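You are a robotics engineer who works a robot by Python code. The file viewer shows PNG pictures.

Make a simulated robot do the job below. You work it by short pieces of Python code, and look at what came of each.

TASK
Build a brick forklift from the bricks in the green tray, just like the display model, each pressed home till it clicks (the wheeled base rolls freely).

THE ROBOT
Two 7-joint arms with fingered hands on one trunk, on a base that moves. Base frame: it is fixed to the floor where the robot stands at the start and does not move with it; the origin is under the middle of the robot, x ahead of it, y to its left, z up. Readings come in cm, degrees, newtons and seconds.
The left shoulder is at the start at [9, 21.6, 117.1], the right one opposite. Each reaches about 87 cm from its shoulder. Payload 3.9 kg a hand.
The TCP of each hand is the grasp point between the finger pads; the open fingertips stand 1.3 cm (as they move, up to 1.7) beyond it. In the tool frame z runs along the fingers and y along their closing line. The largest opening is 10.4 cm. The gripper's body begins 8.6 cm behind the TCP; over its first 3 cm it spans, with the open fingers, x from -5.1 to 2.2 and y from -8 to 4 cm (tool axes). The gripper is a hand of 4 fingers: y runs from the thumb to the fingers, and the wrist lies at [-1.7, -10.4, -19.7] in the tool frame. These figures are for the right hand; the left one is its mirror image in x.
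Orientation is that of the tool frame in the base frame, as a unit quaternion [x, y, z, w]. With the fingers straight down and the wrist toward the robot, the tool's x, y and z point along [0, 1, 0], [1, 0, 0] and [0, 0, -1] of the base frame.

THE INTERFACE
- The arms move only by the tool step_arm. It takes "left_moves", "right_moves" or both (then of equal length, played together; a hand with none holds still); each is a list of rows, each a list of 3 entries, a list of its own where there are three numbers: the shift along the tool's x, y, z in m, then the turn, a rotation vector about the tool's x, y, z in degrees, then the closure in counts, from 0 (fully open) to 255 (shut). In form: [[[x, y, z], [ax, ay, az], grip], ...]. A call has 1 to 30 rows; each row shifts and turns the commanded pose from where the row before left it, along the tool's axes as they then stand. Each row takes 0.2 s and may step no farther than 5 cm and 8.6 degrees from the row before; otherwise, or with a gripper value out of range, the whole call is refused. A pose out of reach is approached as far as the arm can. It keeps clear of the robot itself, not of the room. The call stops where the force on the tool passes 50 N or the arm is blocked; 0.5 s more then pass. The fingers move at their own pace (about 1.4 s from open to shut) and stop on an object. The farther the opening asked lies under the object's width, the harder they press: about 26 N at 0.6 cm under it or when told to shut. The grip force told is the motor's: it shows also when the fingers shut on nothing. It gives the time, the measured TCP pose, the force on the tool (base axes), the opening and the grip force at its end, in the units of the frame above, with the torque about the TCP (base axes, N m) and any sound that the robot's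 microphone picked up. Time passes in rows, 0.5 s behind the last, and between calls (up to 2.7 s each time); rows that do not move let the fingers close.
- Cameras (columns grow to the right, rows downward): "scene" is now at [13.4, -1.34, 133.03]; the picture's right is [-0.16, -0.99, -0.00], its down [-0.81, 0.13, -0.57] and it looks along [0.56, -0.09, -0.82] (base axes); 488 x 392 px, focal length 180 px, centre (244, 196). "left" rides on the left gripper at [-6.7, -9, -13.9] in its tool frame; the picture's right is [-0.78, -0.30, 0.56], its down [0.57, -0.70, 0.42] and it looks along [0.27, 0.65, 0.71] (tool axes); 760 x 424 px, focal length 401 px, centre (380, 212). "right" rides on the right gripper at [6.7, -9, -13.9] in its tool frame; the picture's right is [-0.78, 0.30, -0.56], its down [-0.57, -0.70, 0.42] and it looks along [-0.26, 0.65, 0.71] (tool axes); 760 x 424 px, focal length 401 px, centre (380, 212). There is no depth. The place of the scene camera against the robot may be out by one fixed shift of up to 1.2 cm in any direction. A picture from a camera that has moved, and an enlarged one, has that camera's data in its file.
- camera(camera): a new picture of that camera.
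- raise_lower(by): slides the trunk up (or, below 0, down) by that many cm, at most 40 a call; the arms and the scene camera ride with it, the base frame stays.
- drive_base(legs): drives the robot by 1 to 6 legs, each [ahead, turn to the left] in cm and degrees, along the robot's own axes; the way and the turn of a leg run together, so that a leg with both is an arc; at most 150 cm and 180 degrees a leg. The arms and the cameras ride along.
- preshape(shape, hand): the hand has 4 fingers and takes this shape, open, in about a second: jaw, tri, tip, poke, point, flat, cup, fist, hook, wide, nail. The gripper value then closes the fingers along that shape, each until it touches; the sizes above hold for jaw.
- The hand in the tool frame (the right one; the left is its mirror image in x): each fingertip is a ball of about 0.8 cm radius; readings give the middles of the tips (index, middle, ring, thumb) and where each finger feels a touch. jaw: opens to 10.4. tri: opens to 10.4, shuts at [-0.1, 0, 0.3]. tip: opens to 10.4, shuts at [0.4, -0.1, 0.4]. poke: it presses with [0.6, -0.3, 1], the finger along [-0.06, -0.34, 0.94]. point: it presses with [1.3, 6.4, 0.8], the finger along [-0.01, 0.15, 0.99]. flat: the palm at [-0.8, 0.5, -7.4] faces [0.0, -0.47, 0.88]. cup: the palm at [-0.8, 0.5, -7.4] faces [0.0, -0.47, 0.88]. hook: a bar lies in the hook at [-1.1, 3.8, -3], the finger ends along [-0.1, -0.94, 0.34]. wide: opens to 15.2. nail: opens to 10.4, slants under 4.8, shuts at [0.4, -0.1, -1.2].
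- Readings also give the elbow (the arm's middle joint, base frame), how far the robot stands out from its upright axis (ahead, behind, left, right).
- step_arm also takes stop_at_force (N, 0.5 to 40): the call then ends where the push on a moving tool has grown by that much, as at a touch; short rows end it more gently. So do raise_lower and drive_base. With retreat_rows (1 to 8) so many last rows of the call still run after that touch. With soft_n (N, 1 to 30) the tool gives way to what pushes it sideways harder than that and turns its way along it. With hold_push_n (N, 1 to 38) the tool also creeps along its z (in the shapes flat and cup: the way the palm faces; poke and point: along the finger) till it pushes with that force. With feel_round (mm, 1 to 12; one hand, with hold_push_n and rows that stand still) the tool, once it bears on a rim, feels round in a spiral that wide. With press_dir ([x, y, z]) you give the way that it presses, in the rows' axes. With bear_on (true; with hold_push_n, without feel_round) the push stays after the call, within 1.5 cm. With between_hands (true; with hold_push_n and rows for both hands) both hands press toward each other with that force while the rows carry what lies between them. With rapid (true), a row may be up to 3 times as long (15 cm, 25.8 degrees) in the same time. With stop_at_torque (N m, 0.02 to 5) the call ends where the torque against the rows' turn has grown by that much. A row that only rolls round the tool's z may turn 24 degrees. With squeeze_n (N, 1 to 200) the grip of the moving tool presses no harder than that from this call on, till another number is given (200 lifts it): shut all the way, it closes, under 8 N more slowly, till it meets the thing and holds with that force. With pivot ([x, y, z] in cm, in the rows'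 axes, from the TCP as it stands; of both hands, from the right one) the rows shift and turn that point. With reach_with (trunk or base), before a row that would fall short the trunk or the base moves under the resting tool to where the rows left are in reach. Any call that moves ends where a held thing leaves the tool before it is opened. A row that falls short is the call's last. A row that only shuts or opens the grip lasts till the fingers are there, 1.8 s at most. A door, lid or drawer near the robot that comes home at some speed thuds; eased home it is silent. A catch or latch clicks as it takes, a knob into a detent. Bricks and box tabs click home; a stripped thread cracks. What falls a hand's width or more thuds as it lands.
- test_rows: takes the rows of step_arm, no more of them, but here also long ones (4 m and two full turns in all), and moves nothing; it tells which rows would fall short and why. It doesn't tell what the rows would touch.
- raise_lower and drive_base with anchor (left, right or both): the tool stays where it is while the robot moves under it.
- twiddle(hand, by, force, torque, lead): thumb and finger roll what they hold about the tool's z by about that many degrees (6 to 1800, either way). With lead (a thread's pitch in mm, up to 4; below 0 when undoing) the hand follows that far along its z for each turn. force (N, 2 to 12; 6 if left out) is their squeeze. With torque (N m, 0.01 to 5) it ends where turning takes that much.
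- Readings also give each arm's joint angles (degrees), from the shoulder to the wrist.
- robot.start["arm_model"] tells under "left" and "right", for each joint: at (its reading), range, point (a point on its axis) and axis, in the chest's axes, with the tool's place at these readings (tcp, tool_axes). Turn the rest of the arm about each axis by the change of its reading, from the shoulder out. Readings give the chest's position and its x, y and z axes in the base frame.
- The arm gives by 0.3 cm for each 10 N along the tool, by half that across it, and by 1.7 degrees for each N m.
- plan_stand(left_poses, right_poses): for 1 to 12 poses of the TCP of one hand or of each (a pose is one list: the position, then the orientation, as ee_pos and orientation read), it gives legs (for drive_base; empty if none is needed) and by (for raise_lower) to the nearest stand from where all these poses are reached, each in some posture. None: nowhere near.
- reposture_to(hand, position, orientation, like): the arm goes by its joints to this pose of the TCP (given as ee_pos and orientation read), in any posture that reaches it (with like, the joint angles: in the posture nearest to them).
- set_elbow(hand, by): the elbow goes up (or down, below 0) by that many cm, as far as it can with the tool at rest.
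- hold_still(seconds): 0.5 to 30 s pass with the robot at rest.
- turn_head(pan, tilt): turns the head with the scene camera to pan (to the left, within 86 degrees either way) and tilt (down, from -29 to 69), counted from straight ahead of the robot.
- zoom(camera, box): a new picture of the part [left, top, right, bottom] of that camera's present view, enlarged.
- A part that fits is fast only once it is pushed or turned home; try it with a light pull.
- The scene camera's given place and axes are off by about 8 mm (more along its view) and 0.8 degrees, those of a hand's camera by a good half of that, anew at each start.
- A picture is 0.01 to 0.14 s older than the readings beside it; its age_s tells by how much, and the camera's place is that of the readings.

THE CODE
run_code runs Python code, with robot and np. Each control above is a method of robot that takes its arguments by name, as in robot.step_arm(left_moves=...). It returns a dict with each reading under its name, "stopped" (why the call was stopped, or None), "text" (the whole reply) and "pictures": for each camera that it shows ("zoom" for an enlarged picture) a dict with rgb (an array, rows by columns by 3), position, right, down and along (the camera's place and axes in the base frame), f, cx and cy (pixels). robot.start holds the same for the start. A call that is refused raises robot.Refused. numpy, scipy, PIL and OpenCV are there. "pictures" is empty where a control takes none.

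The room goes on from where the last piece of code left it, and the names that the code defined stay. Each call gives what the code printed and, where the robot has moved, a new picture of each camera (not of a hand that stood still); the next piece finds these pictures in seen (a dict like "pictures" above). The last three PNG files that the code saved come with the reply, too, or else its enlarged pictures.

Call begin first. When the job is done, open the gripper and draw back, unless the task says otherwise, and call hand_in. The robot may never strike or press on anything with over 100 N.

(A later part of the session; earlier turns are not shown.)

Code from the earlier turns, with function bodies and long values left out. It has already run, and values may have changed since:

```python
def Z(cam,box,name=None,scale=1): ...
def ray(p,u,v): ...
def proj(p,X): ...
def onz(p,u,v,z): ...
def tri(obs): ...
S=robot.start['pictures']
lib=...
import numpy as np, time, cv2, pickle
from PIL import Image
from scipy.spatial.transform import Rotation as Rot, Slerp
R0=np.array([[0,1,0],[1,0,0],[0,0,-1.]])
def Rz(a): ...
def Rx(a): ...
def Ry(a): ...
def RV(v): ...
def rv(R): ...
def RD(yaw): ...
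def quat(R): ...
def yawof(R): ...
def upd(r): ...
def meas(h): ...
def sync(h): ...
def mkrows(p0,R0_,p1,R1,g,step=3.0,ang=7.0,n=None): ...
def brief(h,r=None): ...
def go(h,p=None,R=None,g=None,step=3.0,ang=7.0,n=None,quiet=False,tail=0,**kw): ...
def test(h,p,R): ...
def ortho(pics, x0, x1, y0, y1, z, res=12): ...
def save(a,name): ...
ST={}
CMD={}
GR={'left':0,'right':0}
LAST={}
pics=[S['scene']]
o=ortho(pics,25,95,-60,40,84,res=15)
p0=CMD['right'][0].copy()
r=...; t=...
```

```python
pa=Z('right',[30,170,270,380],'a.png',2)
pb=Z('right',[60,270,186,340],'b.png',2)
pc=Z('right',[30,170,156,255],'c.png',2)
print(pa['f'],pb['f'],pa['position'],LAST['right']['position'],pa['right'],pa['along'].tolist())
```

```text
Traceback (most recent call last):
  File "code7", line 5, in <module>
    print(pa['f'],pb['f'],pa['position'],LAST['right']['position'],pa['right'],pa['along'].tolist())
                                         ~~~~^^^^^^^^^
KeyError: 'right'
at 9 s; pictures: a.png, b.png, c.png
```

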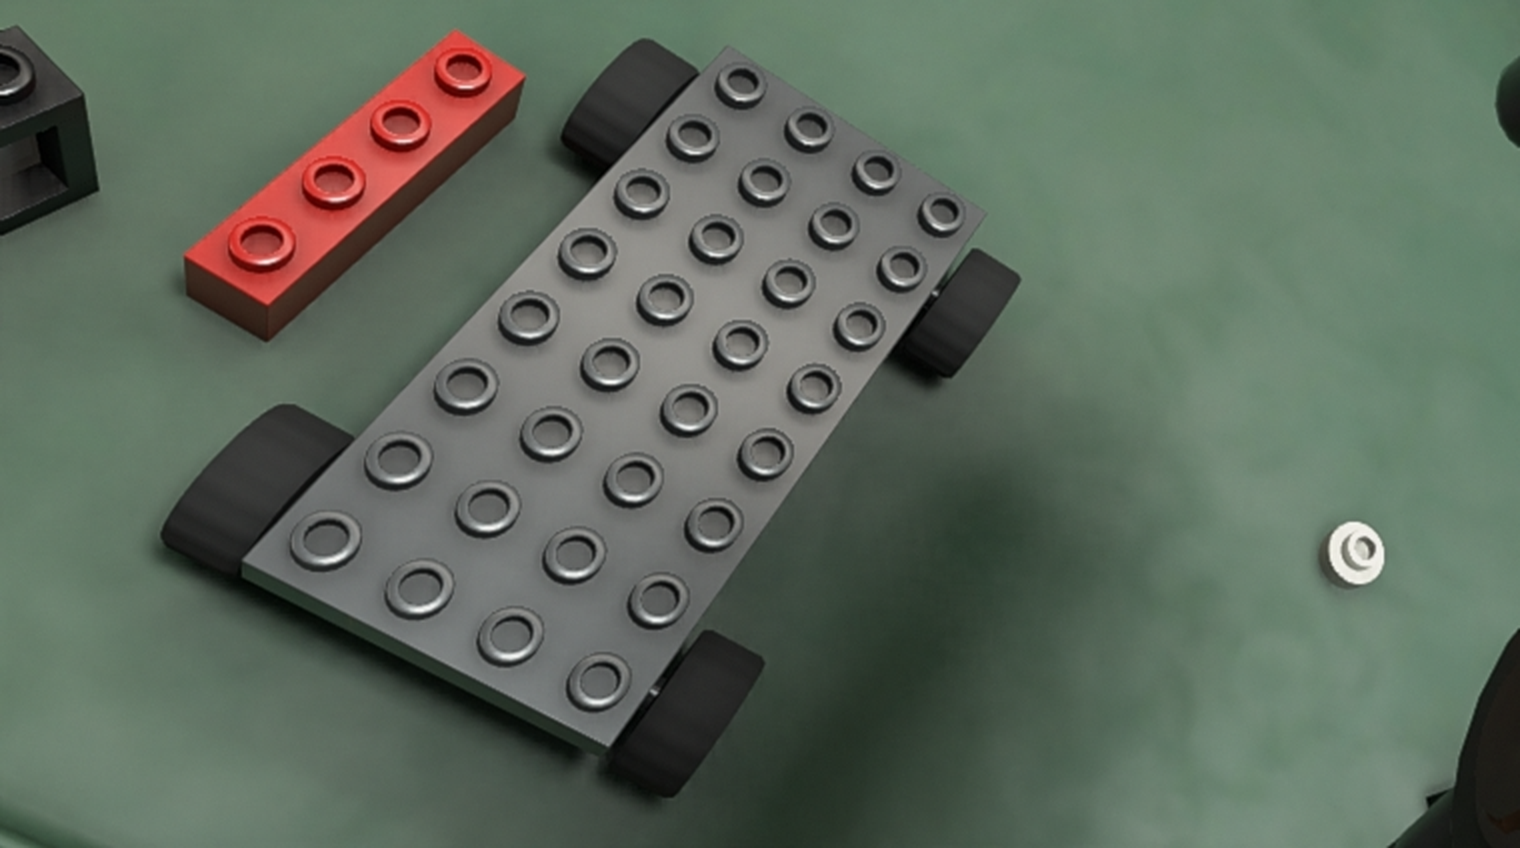

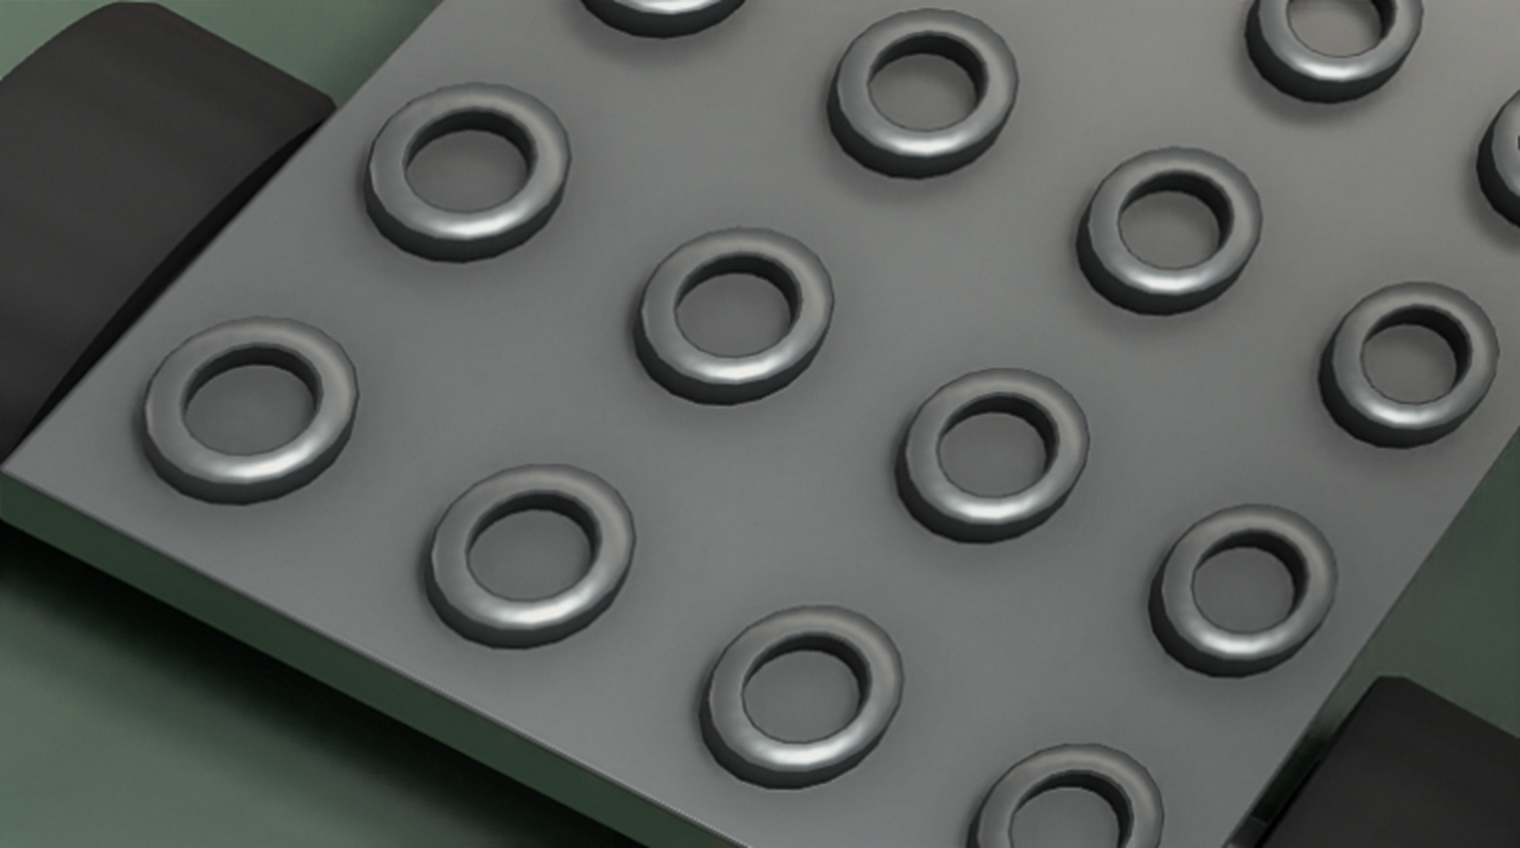

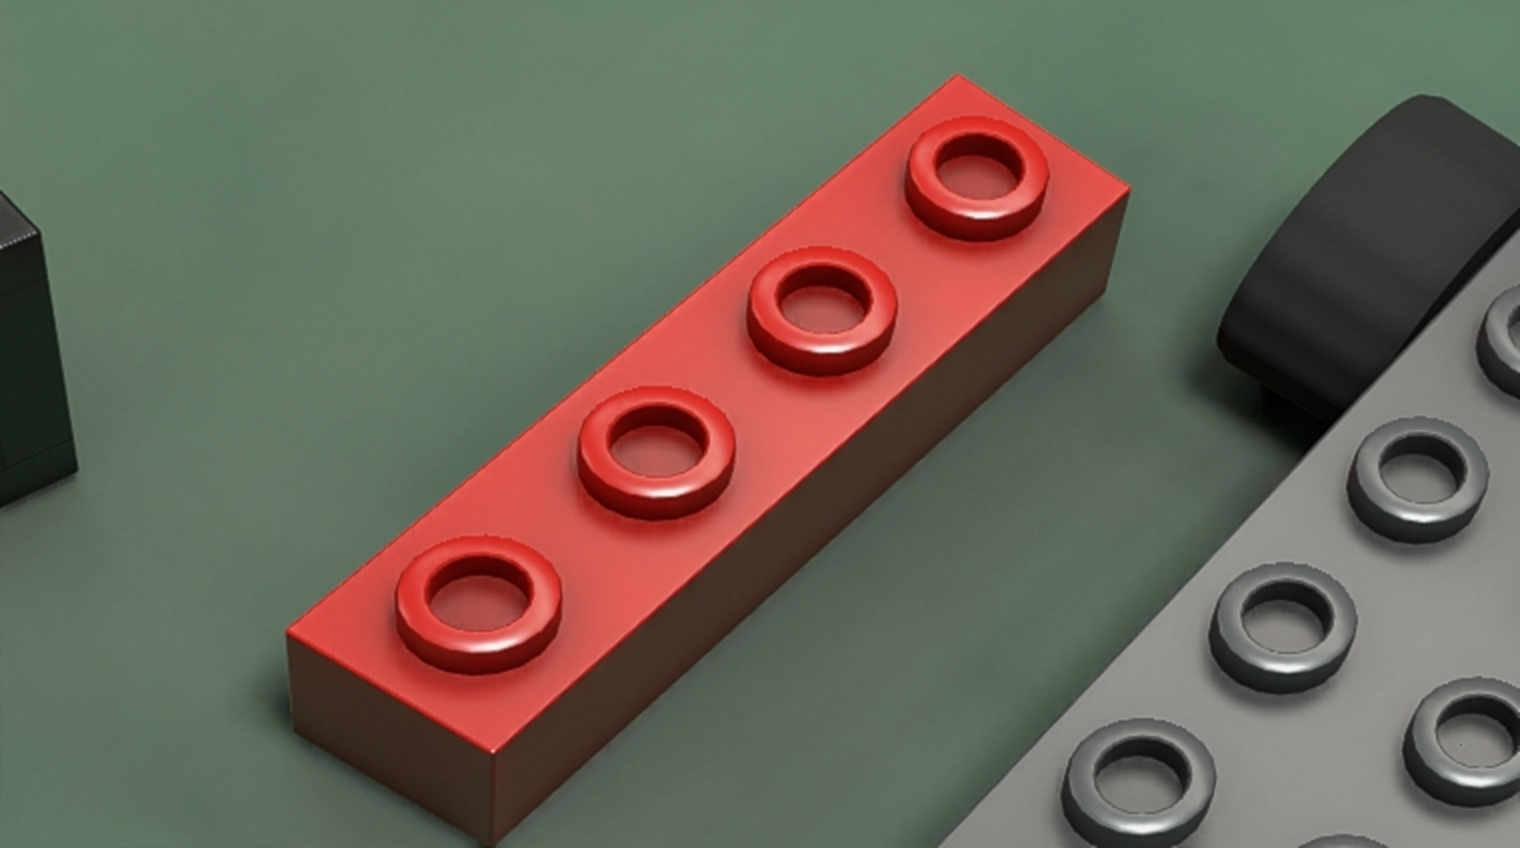

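```python
lib2 = r'''
from scipy.ndimage import map_coordinates
PITCH=1.6; HB=1.92; HP=0.64; HS=0.34; RO=0.48; RI=0.28; GAP=0.01
def T_(R,p):
    T=np.eye(4);T[:3,:3]=R;T[:3,3]=p;return T
def inv(T): return T_(T[:3,:3].T,-T[:3,:3].T@T[:3,3])
def ap(T,X): return np.asarray(X,float)@T[:3,:3].T+T[:3,3]
def TP(x,y,z,yaw=0): return T_(Rz(yaw),[x,y,z])
def desc(T):
    R=T[:3,:3]
    return f"p=({T[0,3]:.2f},{T[1,3]:.2f},{T[2,3]:.2f}) yaw={np.degrees(np.arctan2(R[1,0],R[0,0])):.2f} zax=({np.degrees(R[0,2]):.2f},{np.degrees(R[1,2]):.2f})deg"
def oyaw(T): return float(np.degrees(np.arctan2(T[1,0],T[0,0])))
class Part:
    def __init__(s,nx,ny,h,kind='box'):
        s.nx,s.ny,s.h,s.kind=nx,ny,h,kind
        s.a=nx*PITCH/2-GAP;s.b=ny*PITCH/2-GAP
        s.studs=[((i-(nx-1)/2)*PITCH,(j-(ny-1)/2)*PITCH) for i in range(nx) for j in range(ny)]
        if kind=='slope': s.studs=[q for q in s.studs if q[1]>0]
    def segs(s):
        a,b,h=s.a,s.b,s.h;E=[]
        if s.kind=='round': return E
        prof=[(-b,0),(b,0),(b,h),(-b,h)] if s.kind!='slope' else [(-b,0),(b,0),(b,h),(0,h),(-b,SLIP)]
        for i,(y,z) in enumerate(prof):
            y2,z2=prof[(i+1)%len(prof)]
            E.append(((-a,y,z),(a,y,z)))
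            for x in(-a,a): E.append(((x,y,z),(x,y2,z2)))
        return E
    def samples(s,c,ds=0.12):
        # c: camera position in the part frame
        P=[];D=[];K=[]
        for A,B in s.segs():
            A=np.array(A);B=np.array(B);L=np.linalg.norm(B-A);n=max(2,int(L/ds))
            t=(np.arange(n)+0.5)/n
            P.append(A+t[:,None]*(B-A));D.append(np.tile((B-A)/L,(n,1)));K.append(np.zeros(n))
        def arc(x,y,z,r,a0,a1,k):
            n=max(3,int(abs(a1-a0)*r/ds*1.2));t=a0+(a1-a0)*(np.arange(n)+0.5)/n
            P.append(np.stack([x+r*np.cos(t),y+r*np.sin(t),np.full(n,z)],1));D.append(np.stack([-np.sin(t),np.cos(t),0*t],1));K.append(np.full(n,k))
        def sil(x,y,z0,z1,r,k):
            d=np.hypot(c[0]-x,c[1]-y)
            if d<=r*1.5: return
            f=np.arctan2(c[1]-y,c[0]-x);n=max(2,int((z1-z0)/ds))
            for sg in(-1,1):
                t=f+sg*np.arccos(r/d)
                P.append(np.stack([np.full(n,x+r*np.cos(t)),np.full(n,y+r*np.sin(t)),z0+(z1-z0)*(np.arange(n)+0.5)/n],1));D.append(np.tile([0,0,1.],(n,1)));K.append(np.full(n,k))
        for x,y in s.studs:
            f=np.arctan2(c[1]-y,c[0]-x)
            arc(x,y,s.h+HS,RI,0,2*np.pi,1)
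            arc(x,y,s.h,RO,f-1.3,f+1.3,2)
            arc(x,y,s.h+HS-CH,RO-CH*0.3,f+np.pi-1.3,f+np.pi+1.3,3)
        if s.kind=='round':
            f=np.arctan2(c[1],c[0])
            arc(0,0,s.h,RR,0,2*np.pi,0);arc(0,0,0,RR,f-1.4,f+1.4,0);sil(0,0,0,s.h,RR,0)
        return np.concatenate(P),np.concatenate(D),np.concatenate(K)
    def blocks(s,P,c,eps=0.012):
        # True where the segment from P to the camera c passes through this part (part frame)
        d=c-P;d=np.where(np.abs(d)<1e-9,1e-9,d)
        def slab(lo,hi,k):
            t0=(lo-P[:,k])/d[:,k];t1=(hi-P[:,k])/d[:,k];return np.minimum(t0,t1),np.maximum(t0,t1)
        def cyl(x,y,r,z0,z1):
            px=P[:,0]-x;py=P[:,1]-y;A=d[:,0]**2+d[:,1]**2;B=px*d[:,0]+py*d[:,1];C=px*px+py*py-r*r
            q=B*B-A*C;ok=q>0;q=np.sqrt(np.maximum(q,0));a0,a1=slab(z0,z1,2)
            return ok&(np.maximum(np.maximum((-B-q)/A,a0),0)<np.minimum(np.minimum((-B+q)/A,a1),1))
        if s.kind=='round': m=cyl(0,0,RR-eps,eps,s.h-eps)
        else:
            sl=[slab(-s.a+eps,s.a-eps,0),slab(-s.b+eps,s.b-eps,1),slab(eps,s.h-eps,2)]
            t0=np.maximum(np.max([q[0] for q in sl],0),0);t1=np.minimum(np.min([q[1] for q in sl],0),1)
            if s.kind=='slope':
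                n=np.array([0,-(s.h-SLIP),s.b]);n=n/np.linalg.norm(n);o=n[2]*s.h-eps
                dn=d@n;tt=(o-P@n)/dn
                t1=np.where(dn>0,np.minimum(t1,tt),t1);t0=np.where(dn<0,np.maximum(t0,tt),t0)
            m=t0<t1
        for x,y in s.studs: m|=cyl(x,y,RO-0.035,s.h,s.h+HS-CH-0.01)
        return m
CH=0.04; RR=0.78; SLIP=0.34
def camT(p): return T_(np.stack([p['right'],p['down'],p['along']],1),p['position'])
def setcam(p,T):
    p=dict(p);p['right'],p['down'],p['along'],p['position']=T[:3,0].copy(),T[:3,1].copy(),T[:3,2].copy(),T[:3,3].copy();return p
def prep(p,sig):
    c=p.setdefault('_c',{})
    if sig not in c:
        a=cv2.GaussianBlur(np.sqrt(p['rgb'].astype(np.float32)+8)*16,(0,0),sig)
        c[sig]=(cv2.Sobel(a,cv2.CV_32F,1,0,ksize=3)/8*sig,cv2.Sobel(a,cv2.CV_32F,0,1,ksize=3)/8*sig)
    return c[sig]
def vis_samples(p,group,T,occ=(),ds=0.12,mask=True):
    # group: list of (part, T_local); returns points, directions in the group frame
    cg=ap(inv(T),p['position']);Ps=[];Ds=[];Ks=[]
    for pt,Tl in group:
        P,D,K=pt.samples(ap(inv(Tl),cg),ds);Ps.append(ap(Tl,P));Ds.append(D@Tl[:3,:3].T);Ks.append(K)
    P=np.concatenate(Ps);D=np.concatenate(Ds);K=np.concatenate(Ks)
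    W=ap(T,P);uv=proj(p,W);H_,W_=p['rgb'].shape[:2]
    m=(uv[:,0]>2)&(uv[:,0]<W_-3)&(uv[:,1]>2)&(uv[:,1]<H_-3)&((W-p['position'])@p['along']>0)
    P,D,K,W,uv=P[m],D[m],K[m],W[m],uv[m]
    m=np.ones(len(P),bool)
    for pt,Tw in [(a,T@b) for a,b in group]+list(occ):
        Ti=inv(Tw);m&=~pt.blocks(ap(Ti,W),ap(Ti,p['position']))
    if mask and p.get('mask') is not None: m&=~p['mask'][uv[:,1].astype(int),uv[:,0].astype(int)]
    return P[m],D[m],K[m]
def dirgrad(p,uv,nrm,sig):
    gx,gy=prep(p,sig);sh=uv.shape[:-1]
    u=(uv[...,0]-0.5).astype(np.float32).reshape(sh[0],-1);v=(uv[...,1]-0.5).astype(np.float32).reshape(sh[0],-1)
    a=cv2.remap(gx,u,v,cv2.INTER_LINEAR).reshape(sh+(3,));b=cv2.remap(gy,u,v,cv2.INTER_LINEAR).reshape(sh+(3,))
    gn=np.linalg.norm(a*nrm[...,0:1]+b*nrm[...,1:2],axis=-1);gt=np.linalg.norm(-a*nrm[...,1:2]+b*nrm[...,0:1],axis=-1)
    return np.maximum(gn-0.7*gt,0)
def uvn(p,W,Dw):
    uv=proj(p,W);t=proj(p,W+Dw*0.01)-uv;t/=np.linalg.norm(t,axis=-1,keepdims=True)+1e-9
    return uv,np.stack([-t[...,1],t[...,0]],-1)
def perturb(T,x,c):
    R=RV(np.degrees(x[3:]));return T_(R@T[:3,:3],R@(T[:3,3]-c)+c+x[:3])
def ppc(p,X): return p['f']/((X-p['position'])@p['along'])
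def coarse(pics,group,T,occ=(),rng=(0.6,0.6,0),dyaw=6,st=0.1,ast=2,axes=np.eye(3),top=1):
    G=np.stack(np.meshgrid(*[np.arange(-r,r+1e-6,st) for r in rng],indexing='ij'),-1).reshape(-1,3)@axes
    res=[]
    sm=[vis_samples(p,group,T,occ,ds=0.3) for p in pics]
    for a in np.arange(-dyaw,dyaw+1e-6,ast):
        Ta=T@TP(0,0,0,a);sc=np.zeros(len(G))
        for p,(P,D,K) in zip(pics,sm):
            if len(P)==0: continue
            if len(P)>400: i=np.linspace(0,len(P)-1,400).astype(int);P=P[i];D=D[i]
            W=ap(Ta,P);_,n=uvn(p,W,D@Ta[:3,:3].T);sig=round(max(1,ppc(p,W.mean(0))*st*0.45),1)
            uv=proj(p,W[None]+G[:,None]);sc+=np.sqrt(np.minimum(dirgrad(p,uv,n[None],sig),15)).sum(1)
        i=sc.argmax();Tb=Ta.copy();Tb[:3,3]+=G[i];res.append((sc[i],Tb))
    res.sort(key=lambda q:-q[0]);return res[0][1]
def fit(pics,group,T,occ=(),dof=(0,1,2,3,4,5),Ls=(0.15,0.1,0.07,0.05,0.04,0.03,0.03),prior=None,info=None,ds=0.12):
    dof=list(dof);T0=T.copy()
    for L in Ls:
        Js=[];rs=[];ws=[];Ks=[];c=T[:3,3].copy();nt=0
        for p in pics:
            P,D,K=vis_samples(p,group,T,occ,ds)
            if len(P)<3: continue
            W=ap(T,P);uv,n=uvn(p,W,D@T[:3,:3].T);k=ppc(p,W.mean(0));Lp=max(L*k,2.0)
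            sig=1.0 if Lp<6 else 1.5
            o=np.arange(-np.ceil(Lp)-1,np.ceil(Lp)+1.01,0.5)
            g=dirgrad(p,uv[:,None]+o[None,:,None]*n[:,None],n[:,None],sig)
            pk=np.zeros_like(g);pk[:,1:-1]=g[:,1:-1]*((g[:,1:-1]>=g[:,:-2])&(g[:,1:-1]>g[:,2:]))
            j=(np.sqrt(pk)*np.exp(-0.5*(o/Lp)**2*1.5)).argmax(1);j=np.clip(j,1,len(o)-2);ii=np.arange(len(j))
            g0,g1,g2=g[ii,j-1],g[ii,j],g[ii,j+1]
            r=o[j]+0.5*np.clip(0.5*(g0-g2)/np.minimum(g0-2*g1+g2,-1e-6),-1,1)
            w=np.clip((pk[ii,j]-0.8)/4,0,1)
            J=np.zeros((len(P),6))
            for a in range(6):
                x=np.zeros(6);x[a]=1e-3;J[:,a]=((proj(p,ap(perturb(T,x,c),P))-uv)*n).sum(1)/1e-3
            Js.append(J/k);rs.append(r/k);ws.append(w*p.get('wt',1));Ks.append(K);nt+=len(P)
        J=np.concatenate(Js)[:,dof];r=np.concatenate(rs);w=np.concatenate(ws);K=np.concatenate(Ks)
        x=np.zeros(len(dof));Pm=np.eye(len(dof))*1e-6;x0=np.zeros(len(dof))
        if prior is not None:
            sg=np.array([prior[0]]*3+[np.radians(prior[1])]*3 if len(prior)==2 else list(prior[:3])+list(np.radians(prior[3:])))[dof]
            Pm=np.diag((0.04/sg)**2);x0=np.r_[T0[:3,3]-T[:3,3],np.radians(rv(T0[:3,:3]@T[:3,:3].T))][dof]
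        for it in range(6):
            e=r-J@x;ww=w/(1+(e/(L*0.35))**2)**1.5
            H=J.T@(J*ww[:,None])+Pm;x=np.linalg.solve(H,J.T@(ww*r)+Pm@x0)
        xx=np.zeros(6);xx[dof]=x;T=perturb(T,xx,c)
    e=r-J@x;inl=(np.abs(e)<0.025)&(w>0.2)
    if info is not None:
        sd=np.sqrt(np.diag(np.linalg.inv(H)))*0.04;sd=np.array([q if d<3 else np.degrees(q) for q,d in zip(sd,dof)])
        info.update(n=nt,inl=round(float(inl.mean()),2),rms=round(float(np.sqrt((e[inl]**2).mean())),4),sd=np.round(sd,3).tolist())
    return T
def overlay(p,items,name=None,scale=2,occ=()):
    im=cv2.resize(p['rgb'],None,fx=scale,fy=scale,interpolation=cv2.INTER_CUBIC)
    cols=[(0,255,255),(255,0,255),(255,255,0),(0,255,0)]
    for k,(group,T) in enumerate(items):
        oc=list(occ)+[(a,T2@b) for j,(g2,T2) in enumerate(items) if j!=k for a,b in g2]
        P,D,K=vis_samples(p,group,T,oc,ds=0.1)
        for u,v in proj(p,ap(T,P))*scale: cv2.circle(im,(int((u-0.5)*16),int((v-0.5)*16)),16,cols[k%4],-1,cv2.LINE_AA,4)
    if name: save(im,name)
    return im
I4=np.eye(4)
'''
open('lib2.py','w').write(lib2); exec(lib2)
BASE=Part(8,4,HP)
# corners of base top in pa (2x coordinates)
uv=np.array([[243,563],[608,747],[987,213],[727,45]])/2
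obj=np.array([[-6.4,3.2,HP],[-6.4,-3.2,HP],[6.4,-3.2,HP],[6.4,3.2,HP]])
def pnp(p,obj,uv):
    K=np.array([[p['f'],0,p['cx']],[0,p['f'],p['cy']],[0,0,1.]])
    ok,rvec,t=cv2.solvePnP(np.array(obj,float),np.array(uv,float),K,None,flags=cv2.SOLVEPNP_SQPNP)
    return camT(p)@T_(cv2.Rodrigues(rvec)[0],t.ravel())
Tb=pnp(pa,obj,uv);print(desc(Tb))
inf={};Tb=fit([pa],[(BASE,I4)],Tb,info=inf);print(desc(Tb),inf)
Tb2=fit([pa,pb,pc],[(BASE,I4)],Tb,info=inf);print(desc(Tb2),inf)
overlay(pa,[([(BASE,I4)],Tb)],'a.png');_=overlay(pb,[([(BASE,I4)],Tb2)],'b.png')
```

```text
p=(49.86,-26.17,83.88) yaw=13.34 zax=(-0.91,-0.08)deg
p=(49.75,-26.24,84.32) yaw=13.30 zax=(0.17,-0.10)deg {'n': 1699, 'inl': 0.59, 'rms': 0.0129, 'sd': [0.012, 0.007, 0.031, 0.224, 0.182, 0.043]}
p=(49.78,-26.22,84.22) yaw=13.19 zax=(-0.36,0.09)deg {'n': 2630, 'inl': 0.61, 'rms': 0.0129, 'sd': [0.008, 0.005, 0.021, 0.177, 0.133, 0.03]}
at 9 s; pictures: a.png, b.png
```

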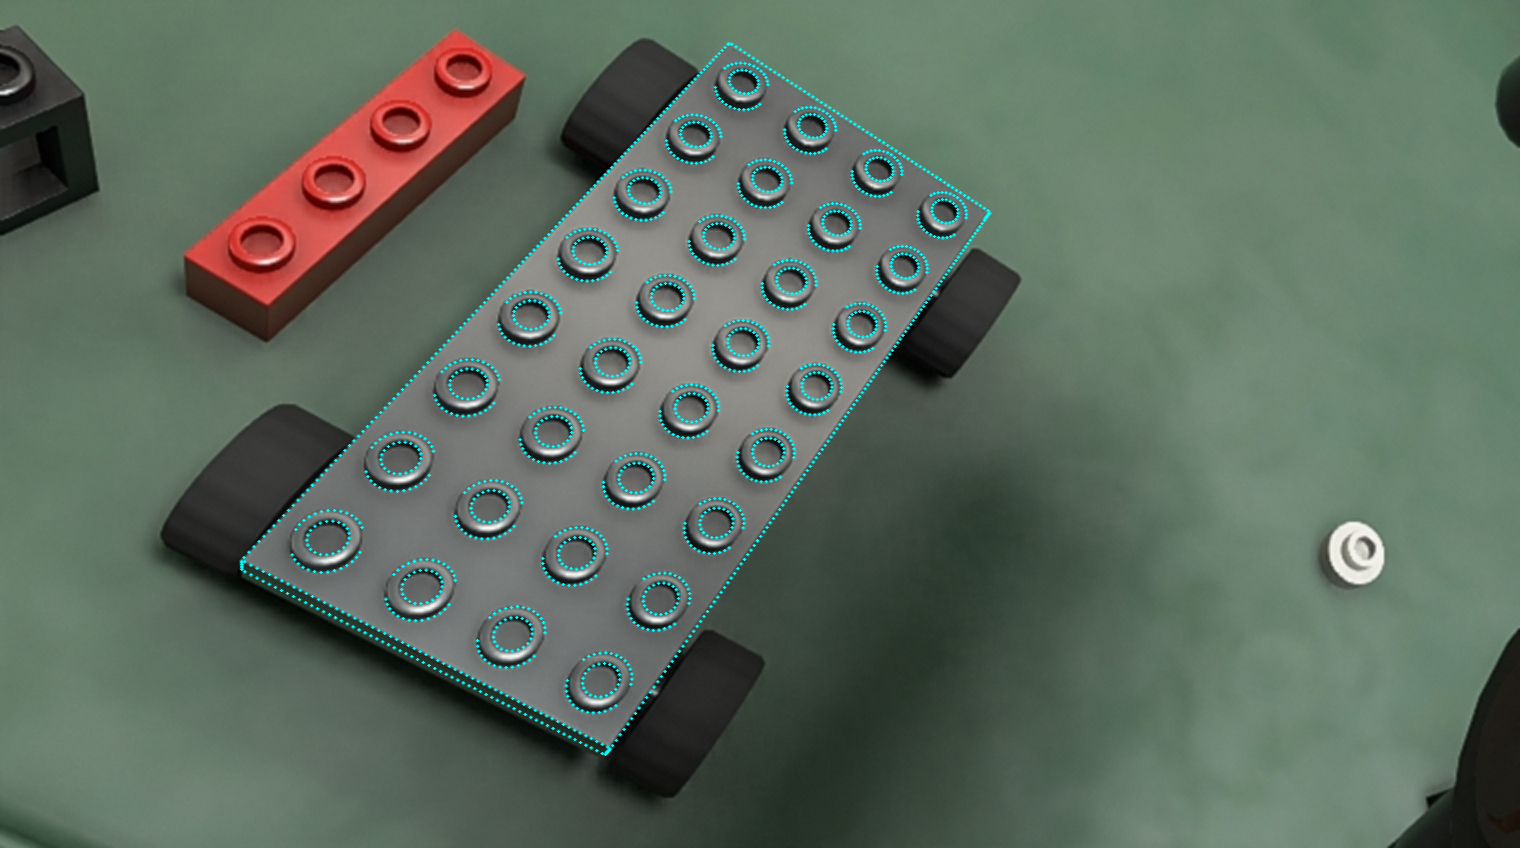

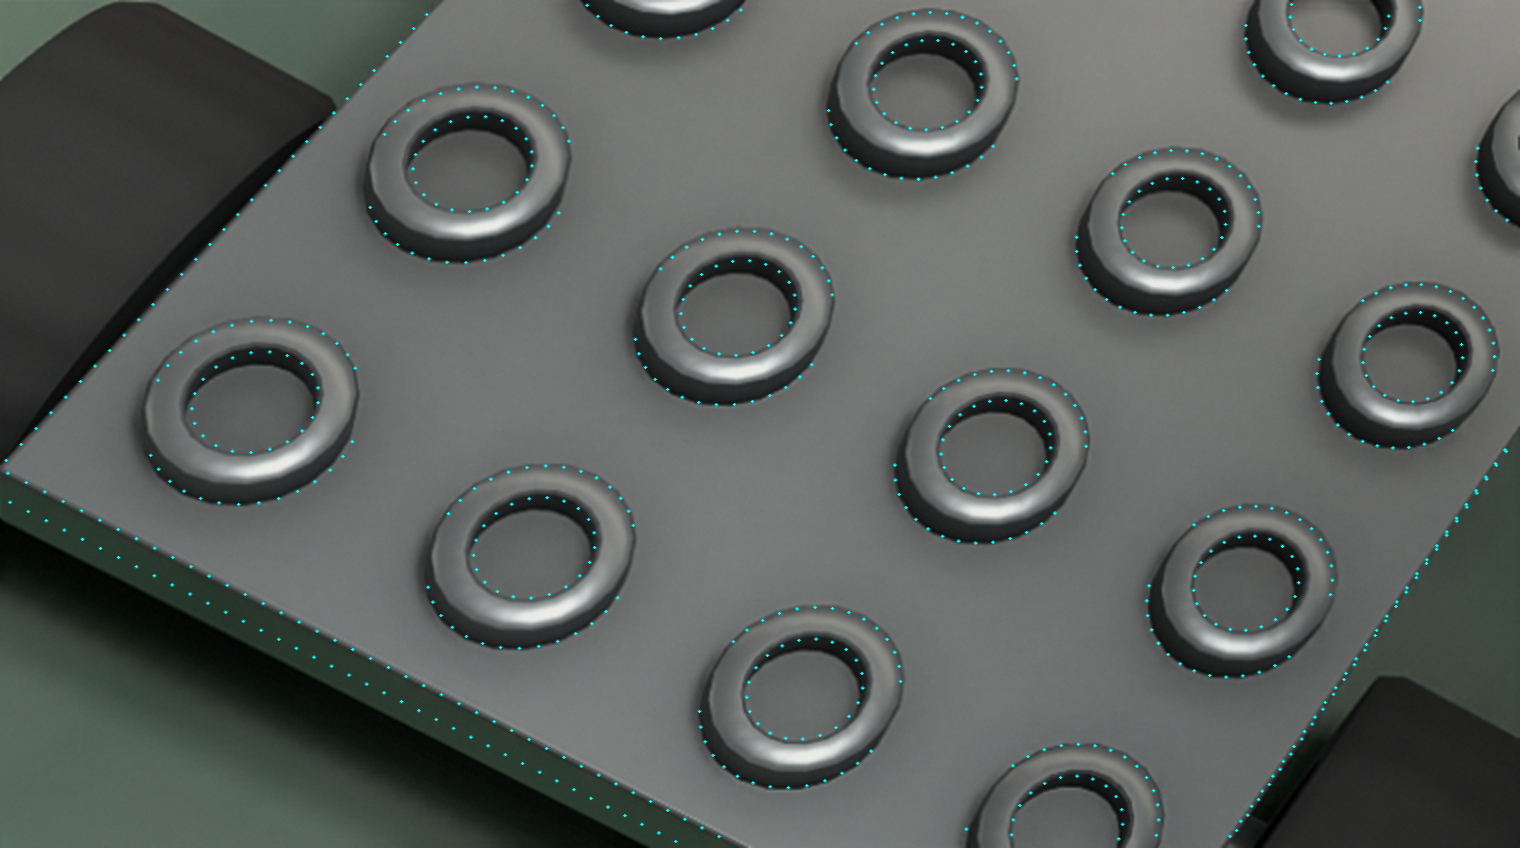

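```python
lib3=r'''
def orthon(M):
    U,_,V=np.linalg.svd(M);return U@V
HE0={}
for h in('left','right'):
    Tt=T_(Rot.from_quat(robot.start[h+'_orientation']).as_matrix(),robot.start[h+'_ee_pos'])
    Tc=camT(robot.start['pictures'][h]);Rm=orthon(Tt[:3,:3].T@Tc[:3,:3])
    HE0[h]=T_(Rm,[6.7 if h=='right' else -6.7,-9,-13.9])
def lookpose(h,X,R,uv,d):
    E=HE[h];dc=np.array([(uv[0]-380)/401,(uv[1]-212)/401,1]);dc/=np.linalg.norm(dc)
    return np.asarray(X,float)-R@ap(E,dc*d)
def Tcmd(h): return T_(CMD[h][1],CMD[h][0])
def Tmeas(h):
    p,R=meas(h);return T_(R,p)
def fullcam(h): return setcam(dict(f=401.,cx=380.,cy=212.),Tcmd(h)@HE[h])
def boxfor(h,X,margin=6,cam=None):
    cam=cam or fullcam(h);W,H=(488,392) if h=='scene' else (760,424)
    uv=proj(cam,np.atleast_2d(X));lo=uv.min(0)-margin;hi=uv.max(0)+margin
    lo=np.maximum(lo,0);hi=np.minimum(hi,[W,H])
    w=max(hi[0]-lo[0],(hi[1]-lo[1])*W/H,W/6);w=min(w,W);hh=w*H/W;c=(lo+hi)/2
    c=np.clip(c,[w/2,hh/2],[W-w/2,H-hh/2])
    return [int(c[0]-w/2),int(c[1]-hh/2),int(min(W,np.ceil(c[0]+w/2))),int(min(H,np.ceil(c[1]+hh/2)))]
def corners(group,T):
    return np.concatenate([ap(T@Tl,[[x*pt.a,y*pt.b,z*(pt.h+HS)] for x in(-1,1) for y in(-1,1) for z in(0,1)]) for pt,Tl in group])
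def snap(h,X=None,box=None,margin=6):
    if X is None and box is None: p=robot.camera(camera=h)['pictures'][h]
    else: p=Z(h,box or boxfor(h,X,margin))
    p['raw']=camT(p);p['hand']=h;p['cmd']=Tcmd(h);p['meas']=Tmeas(h);p['q']=list(ST[h+'_joint angles']);p['chest']=list(ST['chest position'])
    return setcam(p,Tcmd(h)@HE[h])
def sheet(ims,name,cols=2,w=760):
    ims=[cv2.resize(i,(w,int(i.shape[0]*w/i.shape[1])),interpolation=cv2.INTER_AREA if i.shape[1]>w else cv2.INTER_CUBIC) for i in ims]
    H=max(i.shape[0] for i in ims);rows=(len(ims)+cols-1)//cols;o=np.zeros((rows*H,cols*w,3),np.uint8)
    for k,i in enumerate(ims): o[k//cols*H:k//cols*H+i.shape[0],k%cols*w:k%cols*w+w]=i
    save(o,name)
'''
open('lib3.py','w').write(lib3); exec(lib3)
HE={h:HE0[h].copy() for h in HE0}
print(HE0)
print(test('left',[50,25,108],RD(-10))['text'])
r=go('left',[50,25,108],RD(-10))
Xb=np.array([49.8,-26.2,85])
cands=[]
for yaw,tx,ty,uv,d in [(13,0,0,(190,230),27),(45,0,0,(200,220),28),(75,0,0,(200,220),28),(-20,0,0,(200,220),28),(-45,0,0,(200,220),30),(13,20,0,(200,200),28),(13,0,20,(200,200),28),(13,0,-20,(200,200),30),(50,20,10,(220,160),28),(13,-15,0,(200,250),32),(-20,25,0,(220,140),30)]:
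    R=RD(yaw)@Rx(-tx)@Ry(ty);p=lookpose('right',Xb,R,uv,d)
    tips=ap(T_(R,p),ST['right_fingertips'])
    print(yaw,tx,ty,p,R[:,2],'mintip',tips[:,2].min().round(1),'cam',ap(T_(R,p),HE['right'][:3,3]),test('right',p,R)['text'].split('\n')[0][:200])
    cands.append((p,R))
```

```text
{'left': array([[ -0.77,   0.57,   0.26,  -6.7 ],
       [ -0.3 ,  -0.7 ,   0.65,  -9.  ],
       [  0.56,   0.42,   0.71, -13.9 ],
       [  0.  ,   0.  ,   0.  ,   1.  ]]), 'right': array([[ -0.77,  -0.57,  -0.26,   6.7 ],
       [  0.3 ,  -0.7 ,   0.65,  -9.  ],
       [ -0.56,   0.42,   0.71, -13.9 ],
       [  0.  ,   0.  ,   0.  ,   1.  ]])}
every row is in reach
left fingertips at the last pose, as now bent (base frame): [[55.5, 22.8, 107.8], [56.0, 25.1, 107.7], [56.4, 27.4, 108.1], [44.0, 26.1, 108.0]]
left t=11.5 p=[ 49.98  24.82 108.  ] yaw=-9.8 err=[-0.02 -0.18  0.  ] rerr=[-0.25 -0.06  0.18] F=[0.1, -0.4, 0.7] M=[0.0, 0.0, 0.01] w=10.4 gf=0.1 {"left joints allow a turn about the tool's z of": [10.0, -340.0]}
13 0 0 [ 49.2  -35.14  95.41] [ 0.  0. -1.] mintip 95.0 cam [ 38.92 -30.63 109.31] every row is in reach
45 0 0 [ 53.16 -34.91  95.94] [ 0.  0. -1.] mintip 95.5 cam [ 42.06 -36.54 109.84] every row is in reach
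75 0 0 [ 57.06 -32.07  95.94] [ 0.  0. -1.] mintip 95.5 cam [ 48.26 -39.03 109.84] every row is in reach
-20 0 0 [ 43.32 -32.92  95.94] [ 0.  0. -1.] mintip 95.5 cam [ 37.16 -23.55 109.84] every row is in reach
-45 0 0 [ 40.35 -29.    97.72] [ 0.  0. -1.] mintip 97.3 cam [ 38.72 -17.9  111.62] right hand would fall short: row 4, 5, 6 (row 4: joint 1, 4 at its end (1 is at the shoulder); short by 2.3 cm and 10.0 degrees; another posture of the arm reaches the last pose; with reach_with the r
13 20 0 [ 44.14 -37.02  93.17] [ 0.33  0.08 -0.94] mintip 91.0 cam [ 29.76 -33.46 103.15] every row is in reach
13 0 20 [ 48.  -39.2  91.6] [-0.08  0.33 -0.94] mintip 90.4 cam [ 38.89 -39.72 106.95] every row is in reach
13 0 -20 [ 45.36 -32.08  99.63] [ 0.08 -0.33 -0.94] mintip 99.0 cam [ 34.1  -23.34 110.4 ] every row is in reach
50 20 10 [ 52.57 -40.27  89.2 ] [ 0.08  0.37 -0.93] mintip 87.0 cam [ 40.66 -47.95 100.08] every row is in reach
13 -15 0 [ 51.56 -33.53 100.84] [-0.25 -0.06 -0.97] mintip 98.9 cam [ 45.09 -28.15 116.59] every row is in reach
-20 25 0 [ 34.58 -32.11  90.03] [ 0.4  -0.14 -0.91] mintip 87.3 cam [ 23.68 -21.01  98.82] right hand would fall short: row 2, 3, 4, 5, 6 (row 2: joint 4 at its end (1 is at the shoulder); short by 1.6 cm and 3.0 degrees; the last pose is in reach with the trunk moved by 5.0 cm; with reach_
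at 11 s; pictures: scene, left
```

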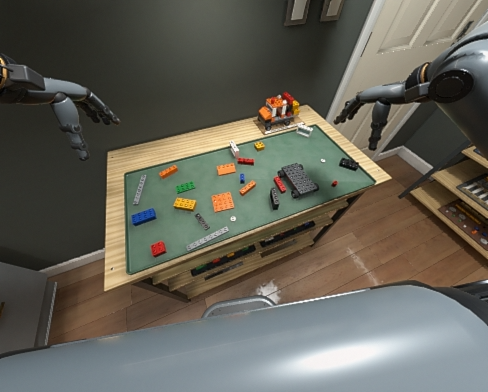

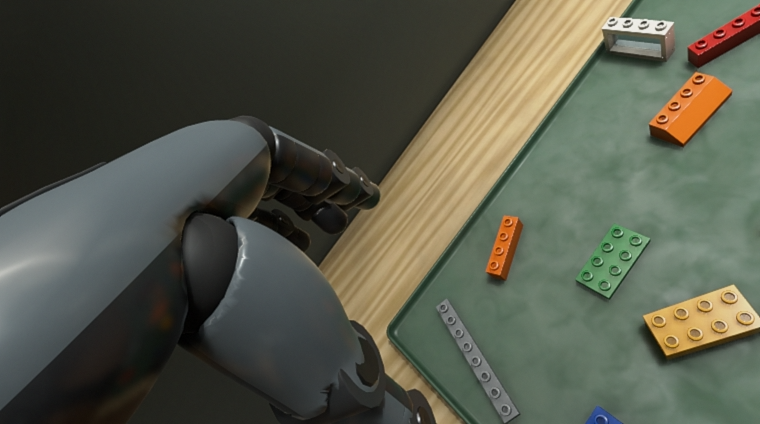

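```python
CAL={'right':[],'left':[]}
for i in [0,3,7,9,1,2,6,5]:
    p,R=cands[i]
    if i==6: p=p+[0,0,1]
    r=go('right',p,R,step=2.5,ang=5,tail=3)
    if r['stopped']: break
    CAL['right'].append(snap('right',corners([(BASE,I4)],Tb),margin=12))
sheet([p['rgb'] for p in CAL['right']],'a.png',cols=3,w=560)
```

```text
right t=13.0 p=[ 49.15 -35.14  95.33] yaw=13.0 err=[-0.05 -0.   -0.08] rerr=[-0.07 -0.09 -0.02] F=[0.5, -0.3, 0.0] M=[0.0, -0.01, -0.01] w=10.37 gf=0.1 {'left_mean force': [0.11, -0.11, -0.17], 'right_mean force': [0.09, 0.27, -0.47], "right joints allow a turn about the tool's z of": [130.0, -200.0]}
right t=15.7 p=[ 43.35 -32.87  96.09] yaw=-20.0 err=[0.03 0.05 0.15] rerr=[0.19 0.13 0.05] F=[0.1, -0.8, -0.1] M=[0.05, 0.0, 0.02] w=10.37 gf=0.1 {'left_mean force': [0.3, 0.12, 0.01], 'right_mean force': [-0.34, -0.3, 0.15], "right joints allow a turn about the tool's z of": [10.0, -240.0]}
right t=17.9 p=[ 45.39 -32.09  99.68] yaw=13.0 err=[ 0.03 -0.01  0.05] rerr=[-0.01 -0.03 -0.04] F=[-0.3, 0.0, -0.6] M=[0.0, 0.01, 0.01] w=10.37 gf=0.2 {'left_mean force': [0.32, 0.38, -0.14], 'right_mean force': [-0.2, 0.2, 0.13], "right joints allow a turn about the tool's z of": [100.0, -230.0]}
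right t=19.6 p=[ 51.39 -33.64 100.86] yaw=13.0 err=[-0.17 -0.11  0.02] rerr=[-0.05 -0.28  0.04] F=[0.2, -0.5, 0.0] M=[-0.02, -0.01, -0.06] w=10.37 gf=0.1 {'left_mean force': [0.11, -0.04, -0.04], 'right_mean force': [0.18, 0.11, -0.04], "right joints allow a turn about the tool's z of": [170.0, -110.0]}
right t=21.9 p=[ 53.11 -34.96  96.08] yaw=45.1 err=[-0.05 -0.05  0.14] rerr=[ 0.32 -0.13  0.08] F=[-0.2, 0.0, -0.5] M=[-0.05, -0.02, -0.02] w=10.37 gf=0.1 {'left_mean force': [-0.18, 0.46, 0.0], 'right_mean force': [0.21, -0.03, 0.02], "right joints allow a turn about the tool's z of": [170.0, -160.0]}
right t=23.8 p=[ 57.03 -31.92  96.15] yaw=75.2 err=[-0.03  0.15  0.21] rerr=[ 0.23 -0.03  0.18] F=[-0.7, -0.4, 0.6] M=[0.03, 0.02, 0.0] w=10.37 gf=0.0 {'left_mean force': [-0.06, 0.24, 0.39], 'right_mean force': [-0.18, -0.02, -0.16], "right joints allow a turn about the tool's z of": [200.0, -130.0]}
right t=27.1 p=[ 48.08 -39.05  92.89] yaw=13.1 err=[0.08 0.15 0.29] rerr=[ 0.01 -0.    0.12] F=[-0.5, 0.1, -0.8] M=[-0.01, 0.02, 0.01] w=10.37 gf=0.0 {'left_mean force': [-0.28, 0.24, -0.09], 'right_mean force': [0.04, -0.2, 0.25], "right joints allow a turn about the tool's z of": [160.0, -170.0]}
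right t=29.0 p=[ 44.26 -36.94  93.16] yaw=13.1 err=[ 0.12  0.08 -0.01] rerr=[ 0.02 -0.17  0.11] F=[0.3, 0.4, -0.3] M=[-0.01, 0.01, 0.01] w=10.37 gf=0.1 {'left_mean force': [0.23, -0.13, 0.1], 'right_mean force': [-0.39, 0.06, 0.26], "right joints allow a turn about the tool's z of": [0.0, -210.0]}
at 29 s; pictures: scene, right, a.png
```

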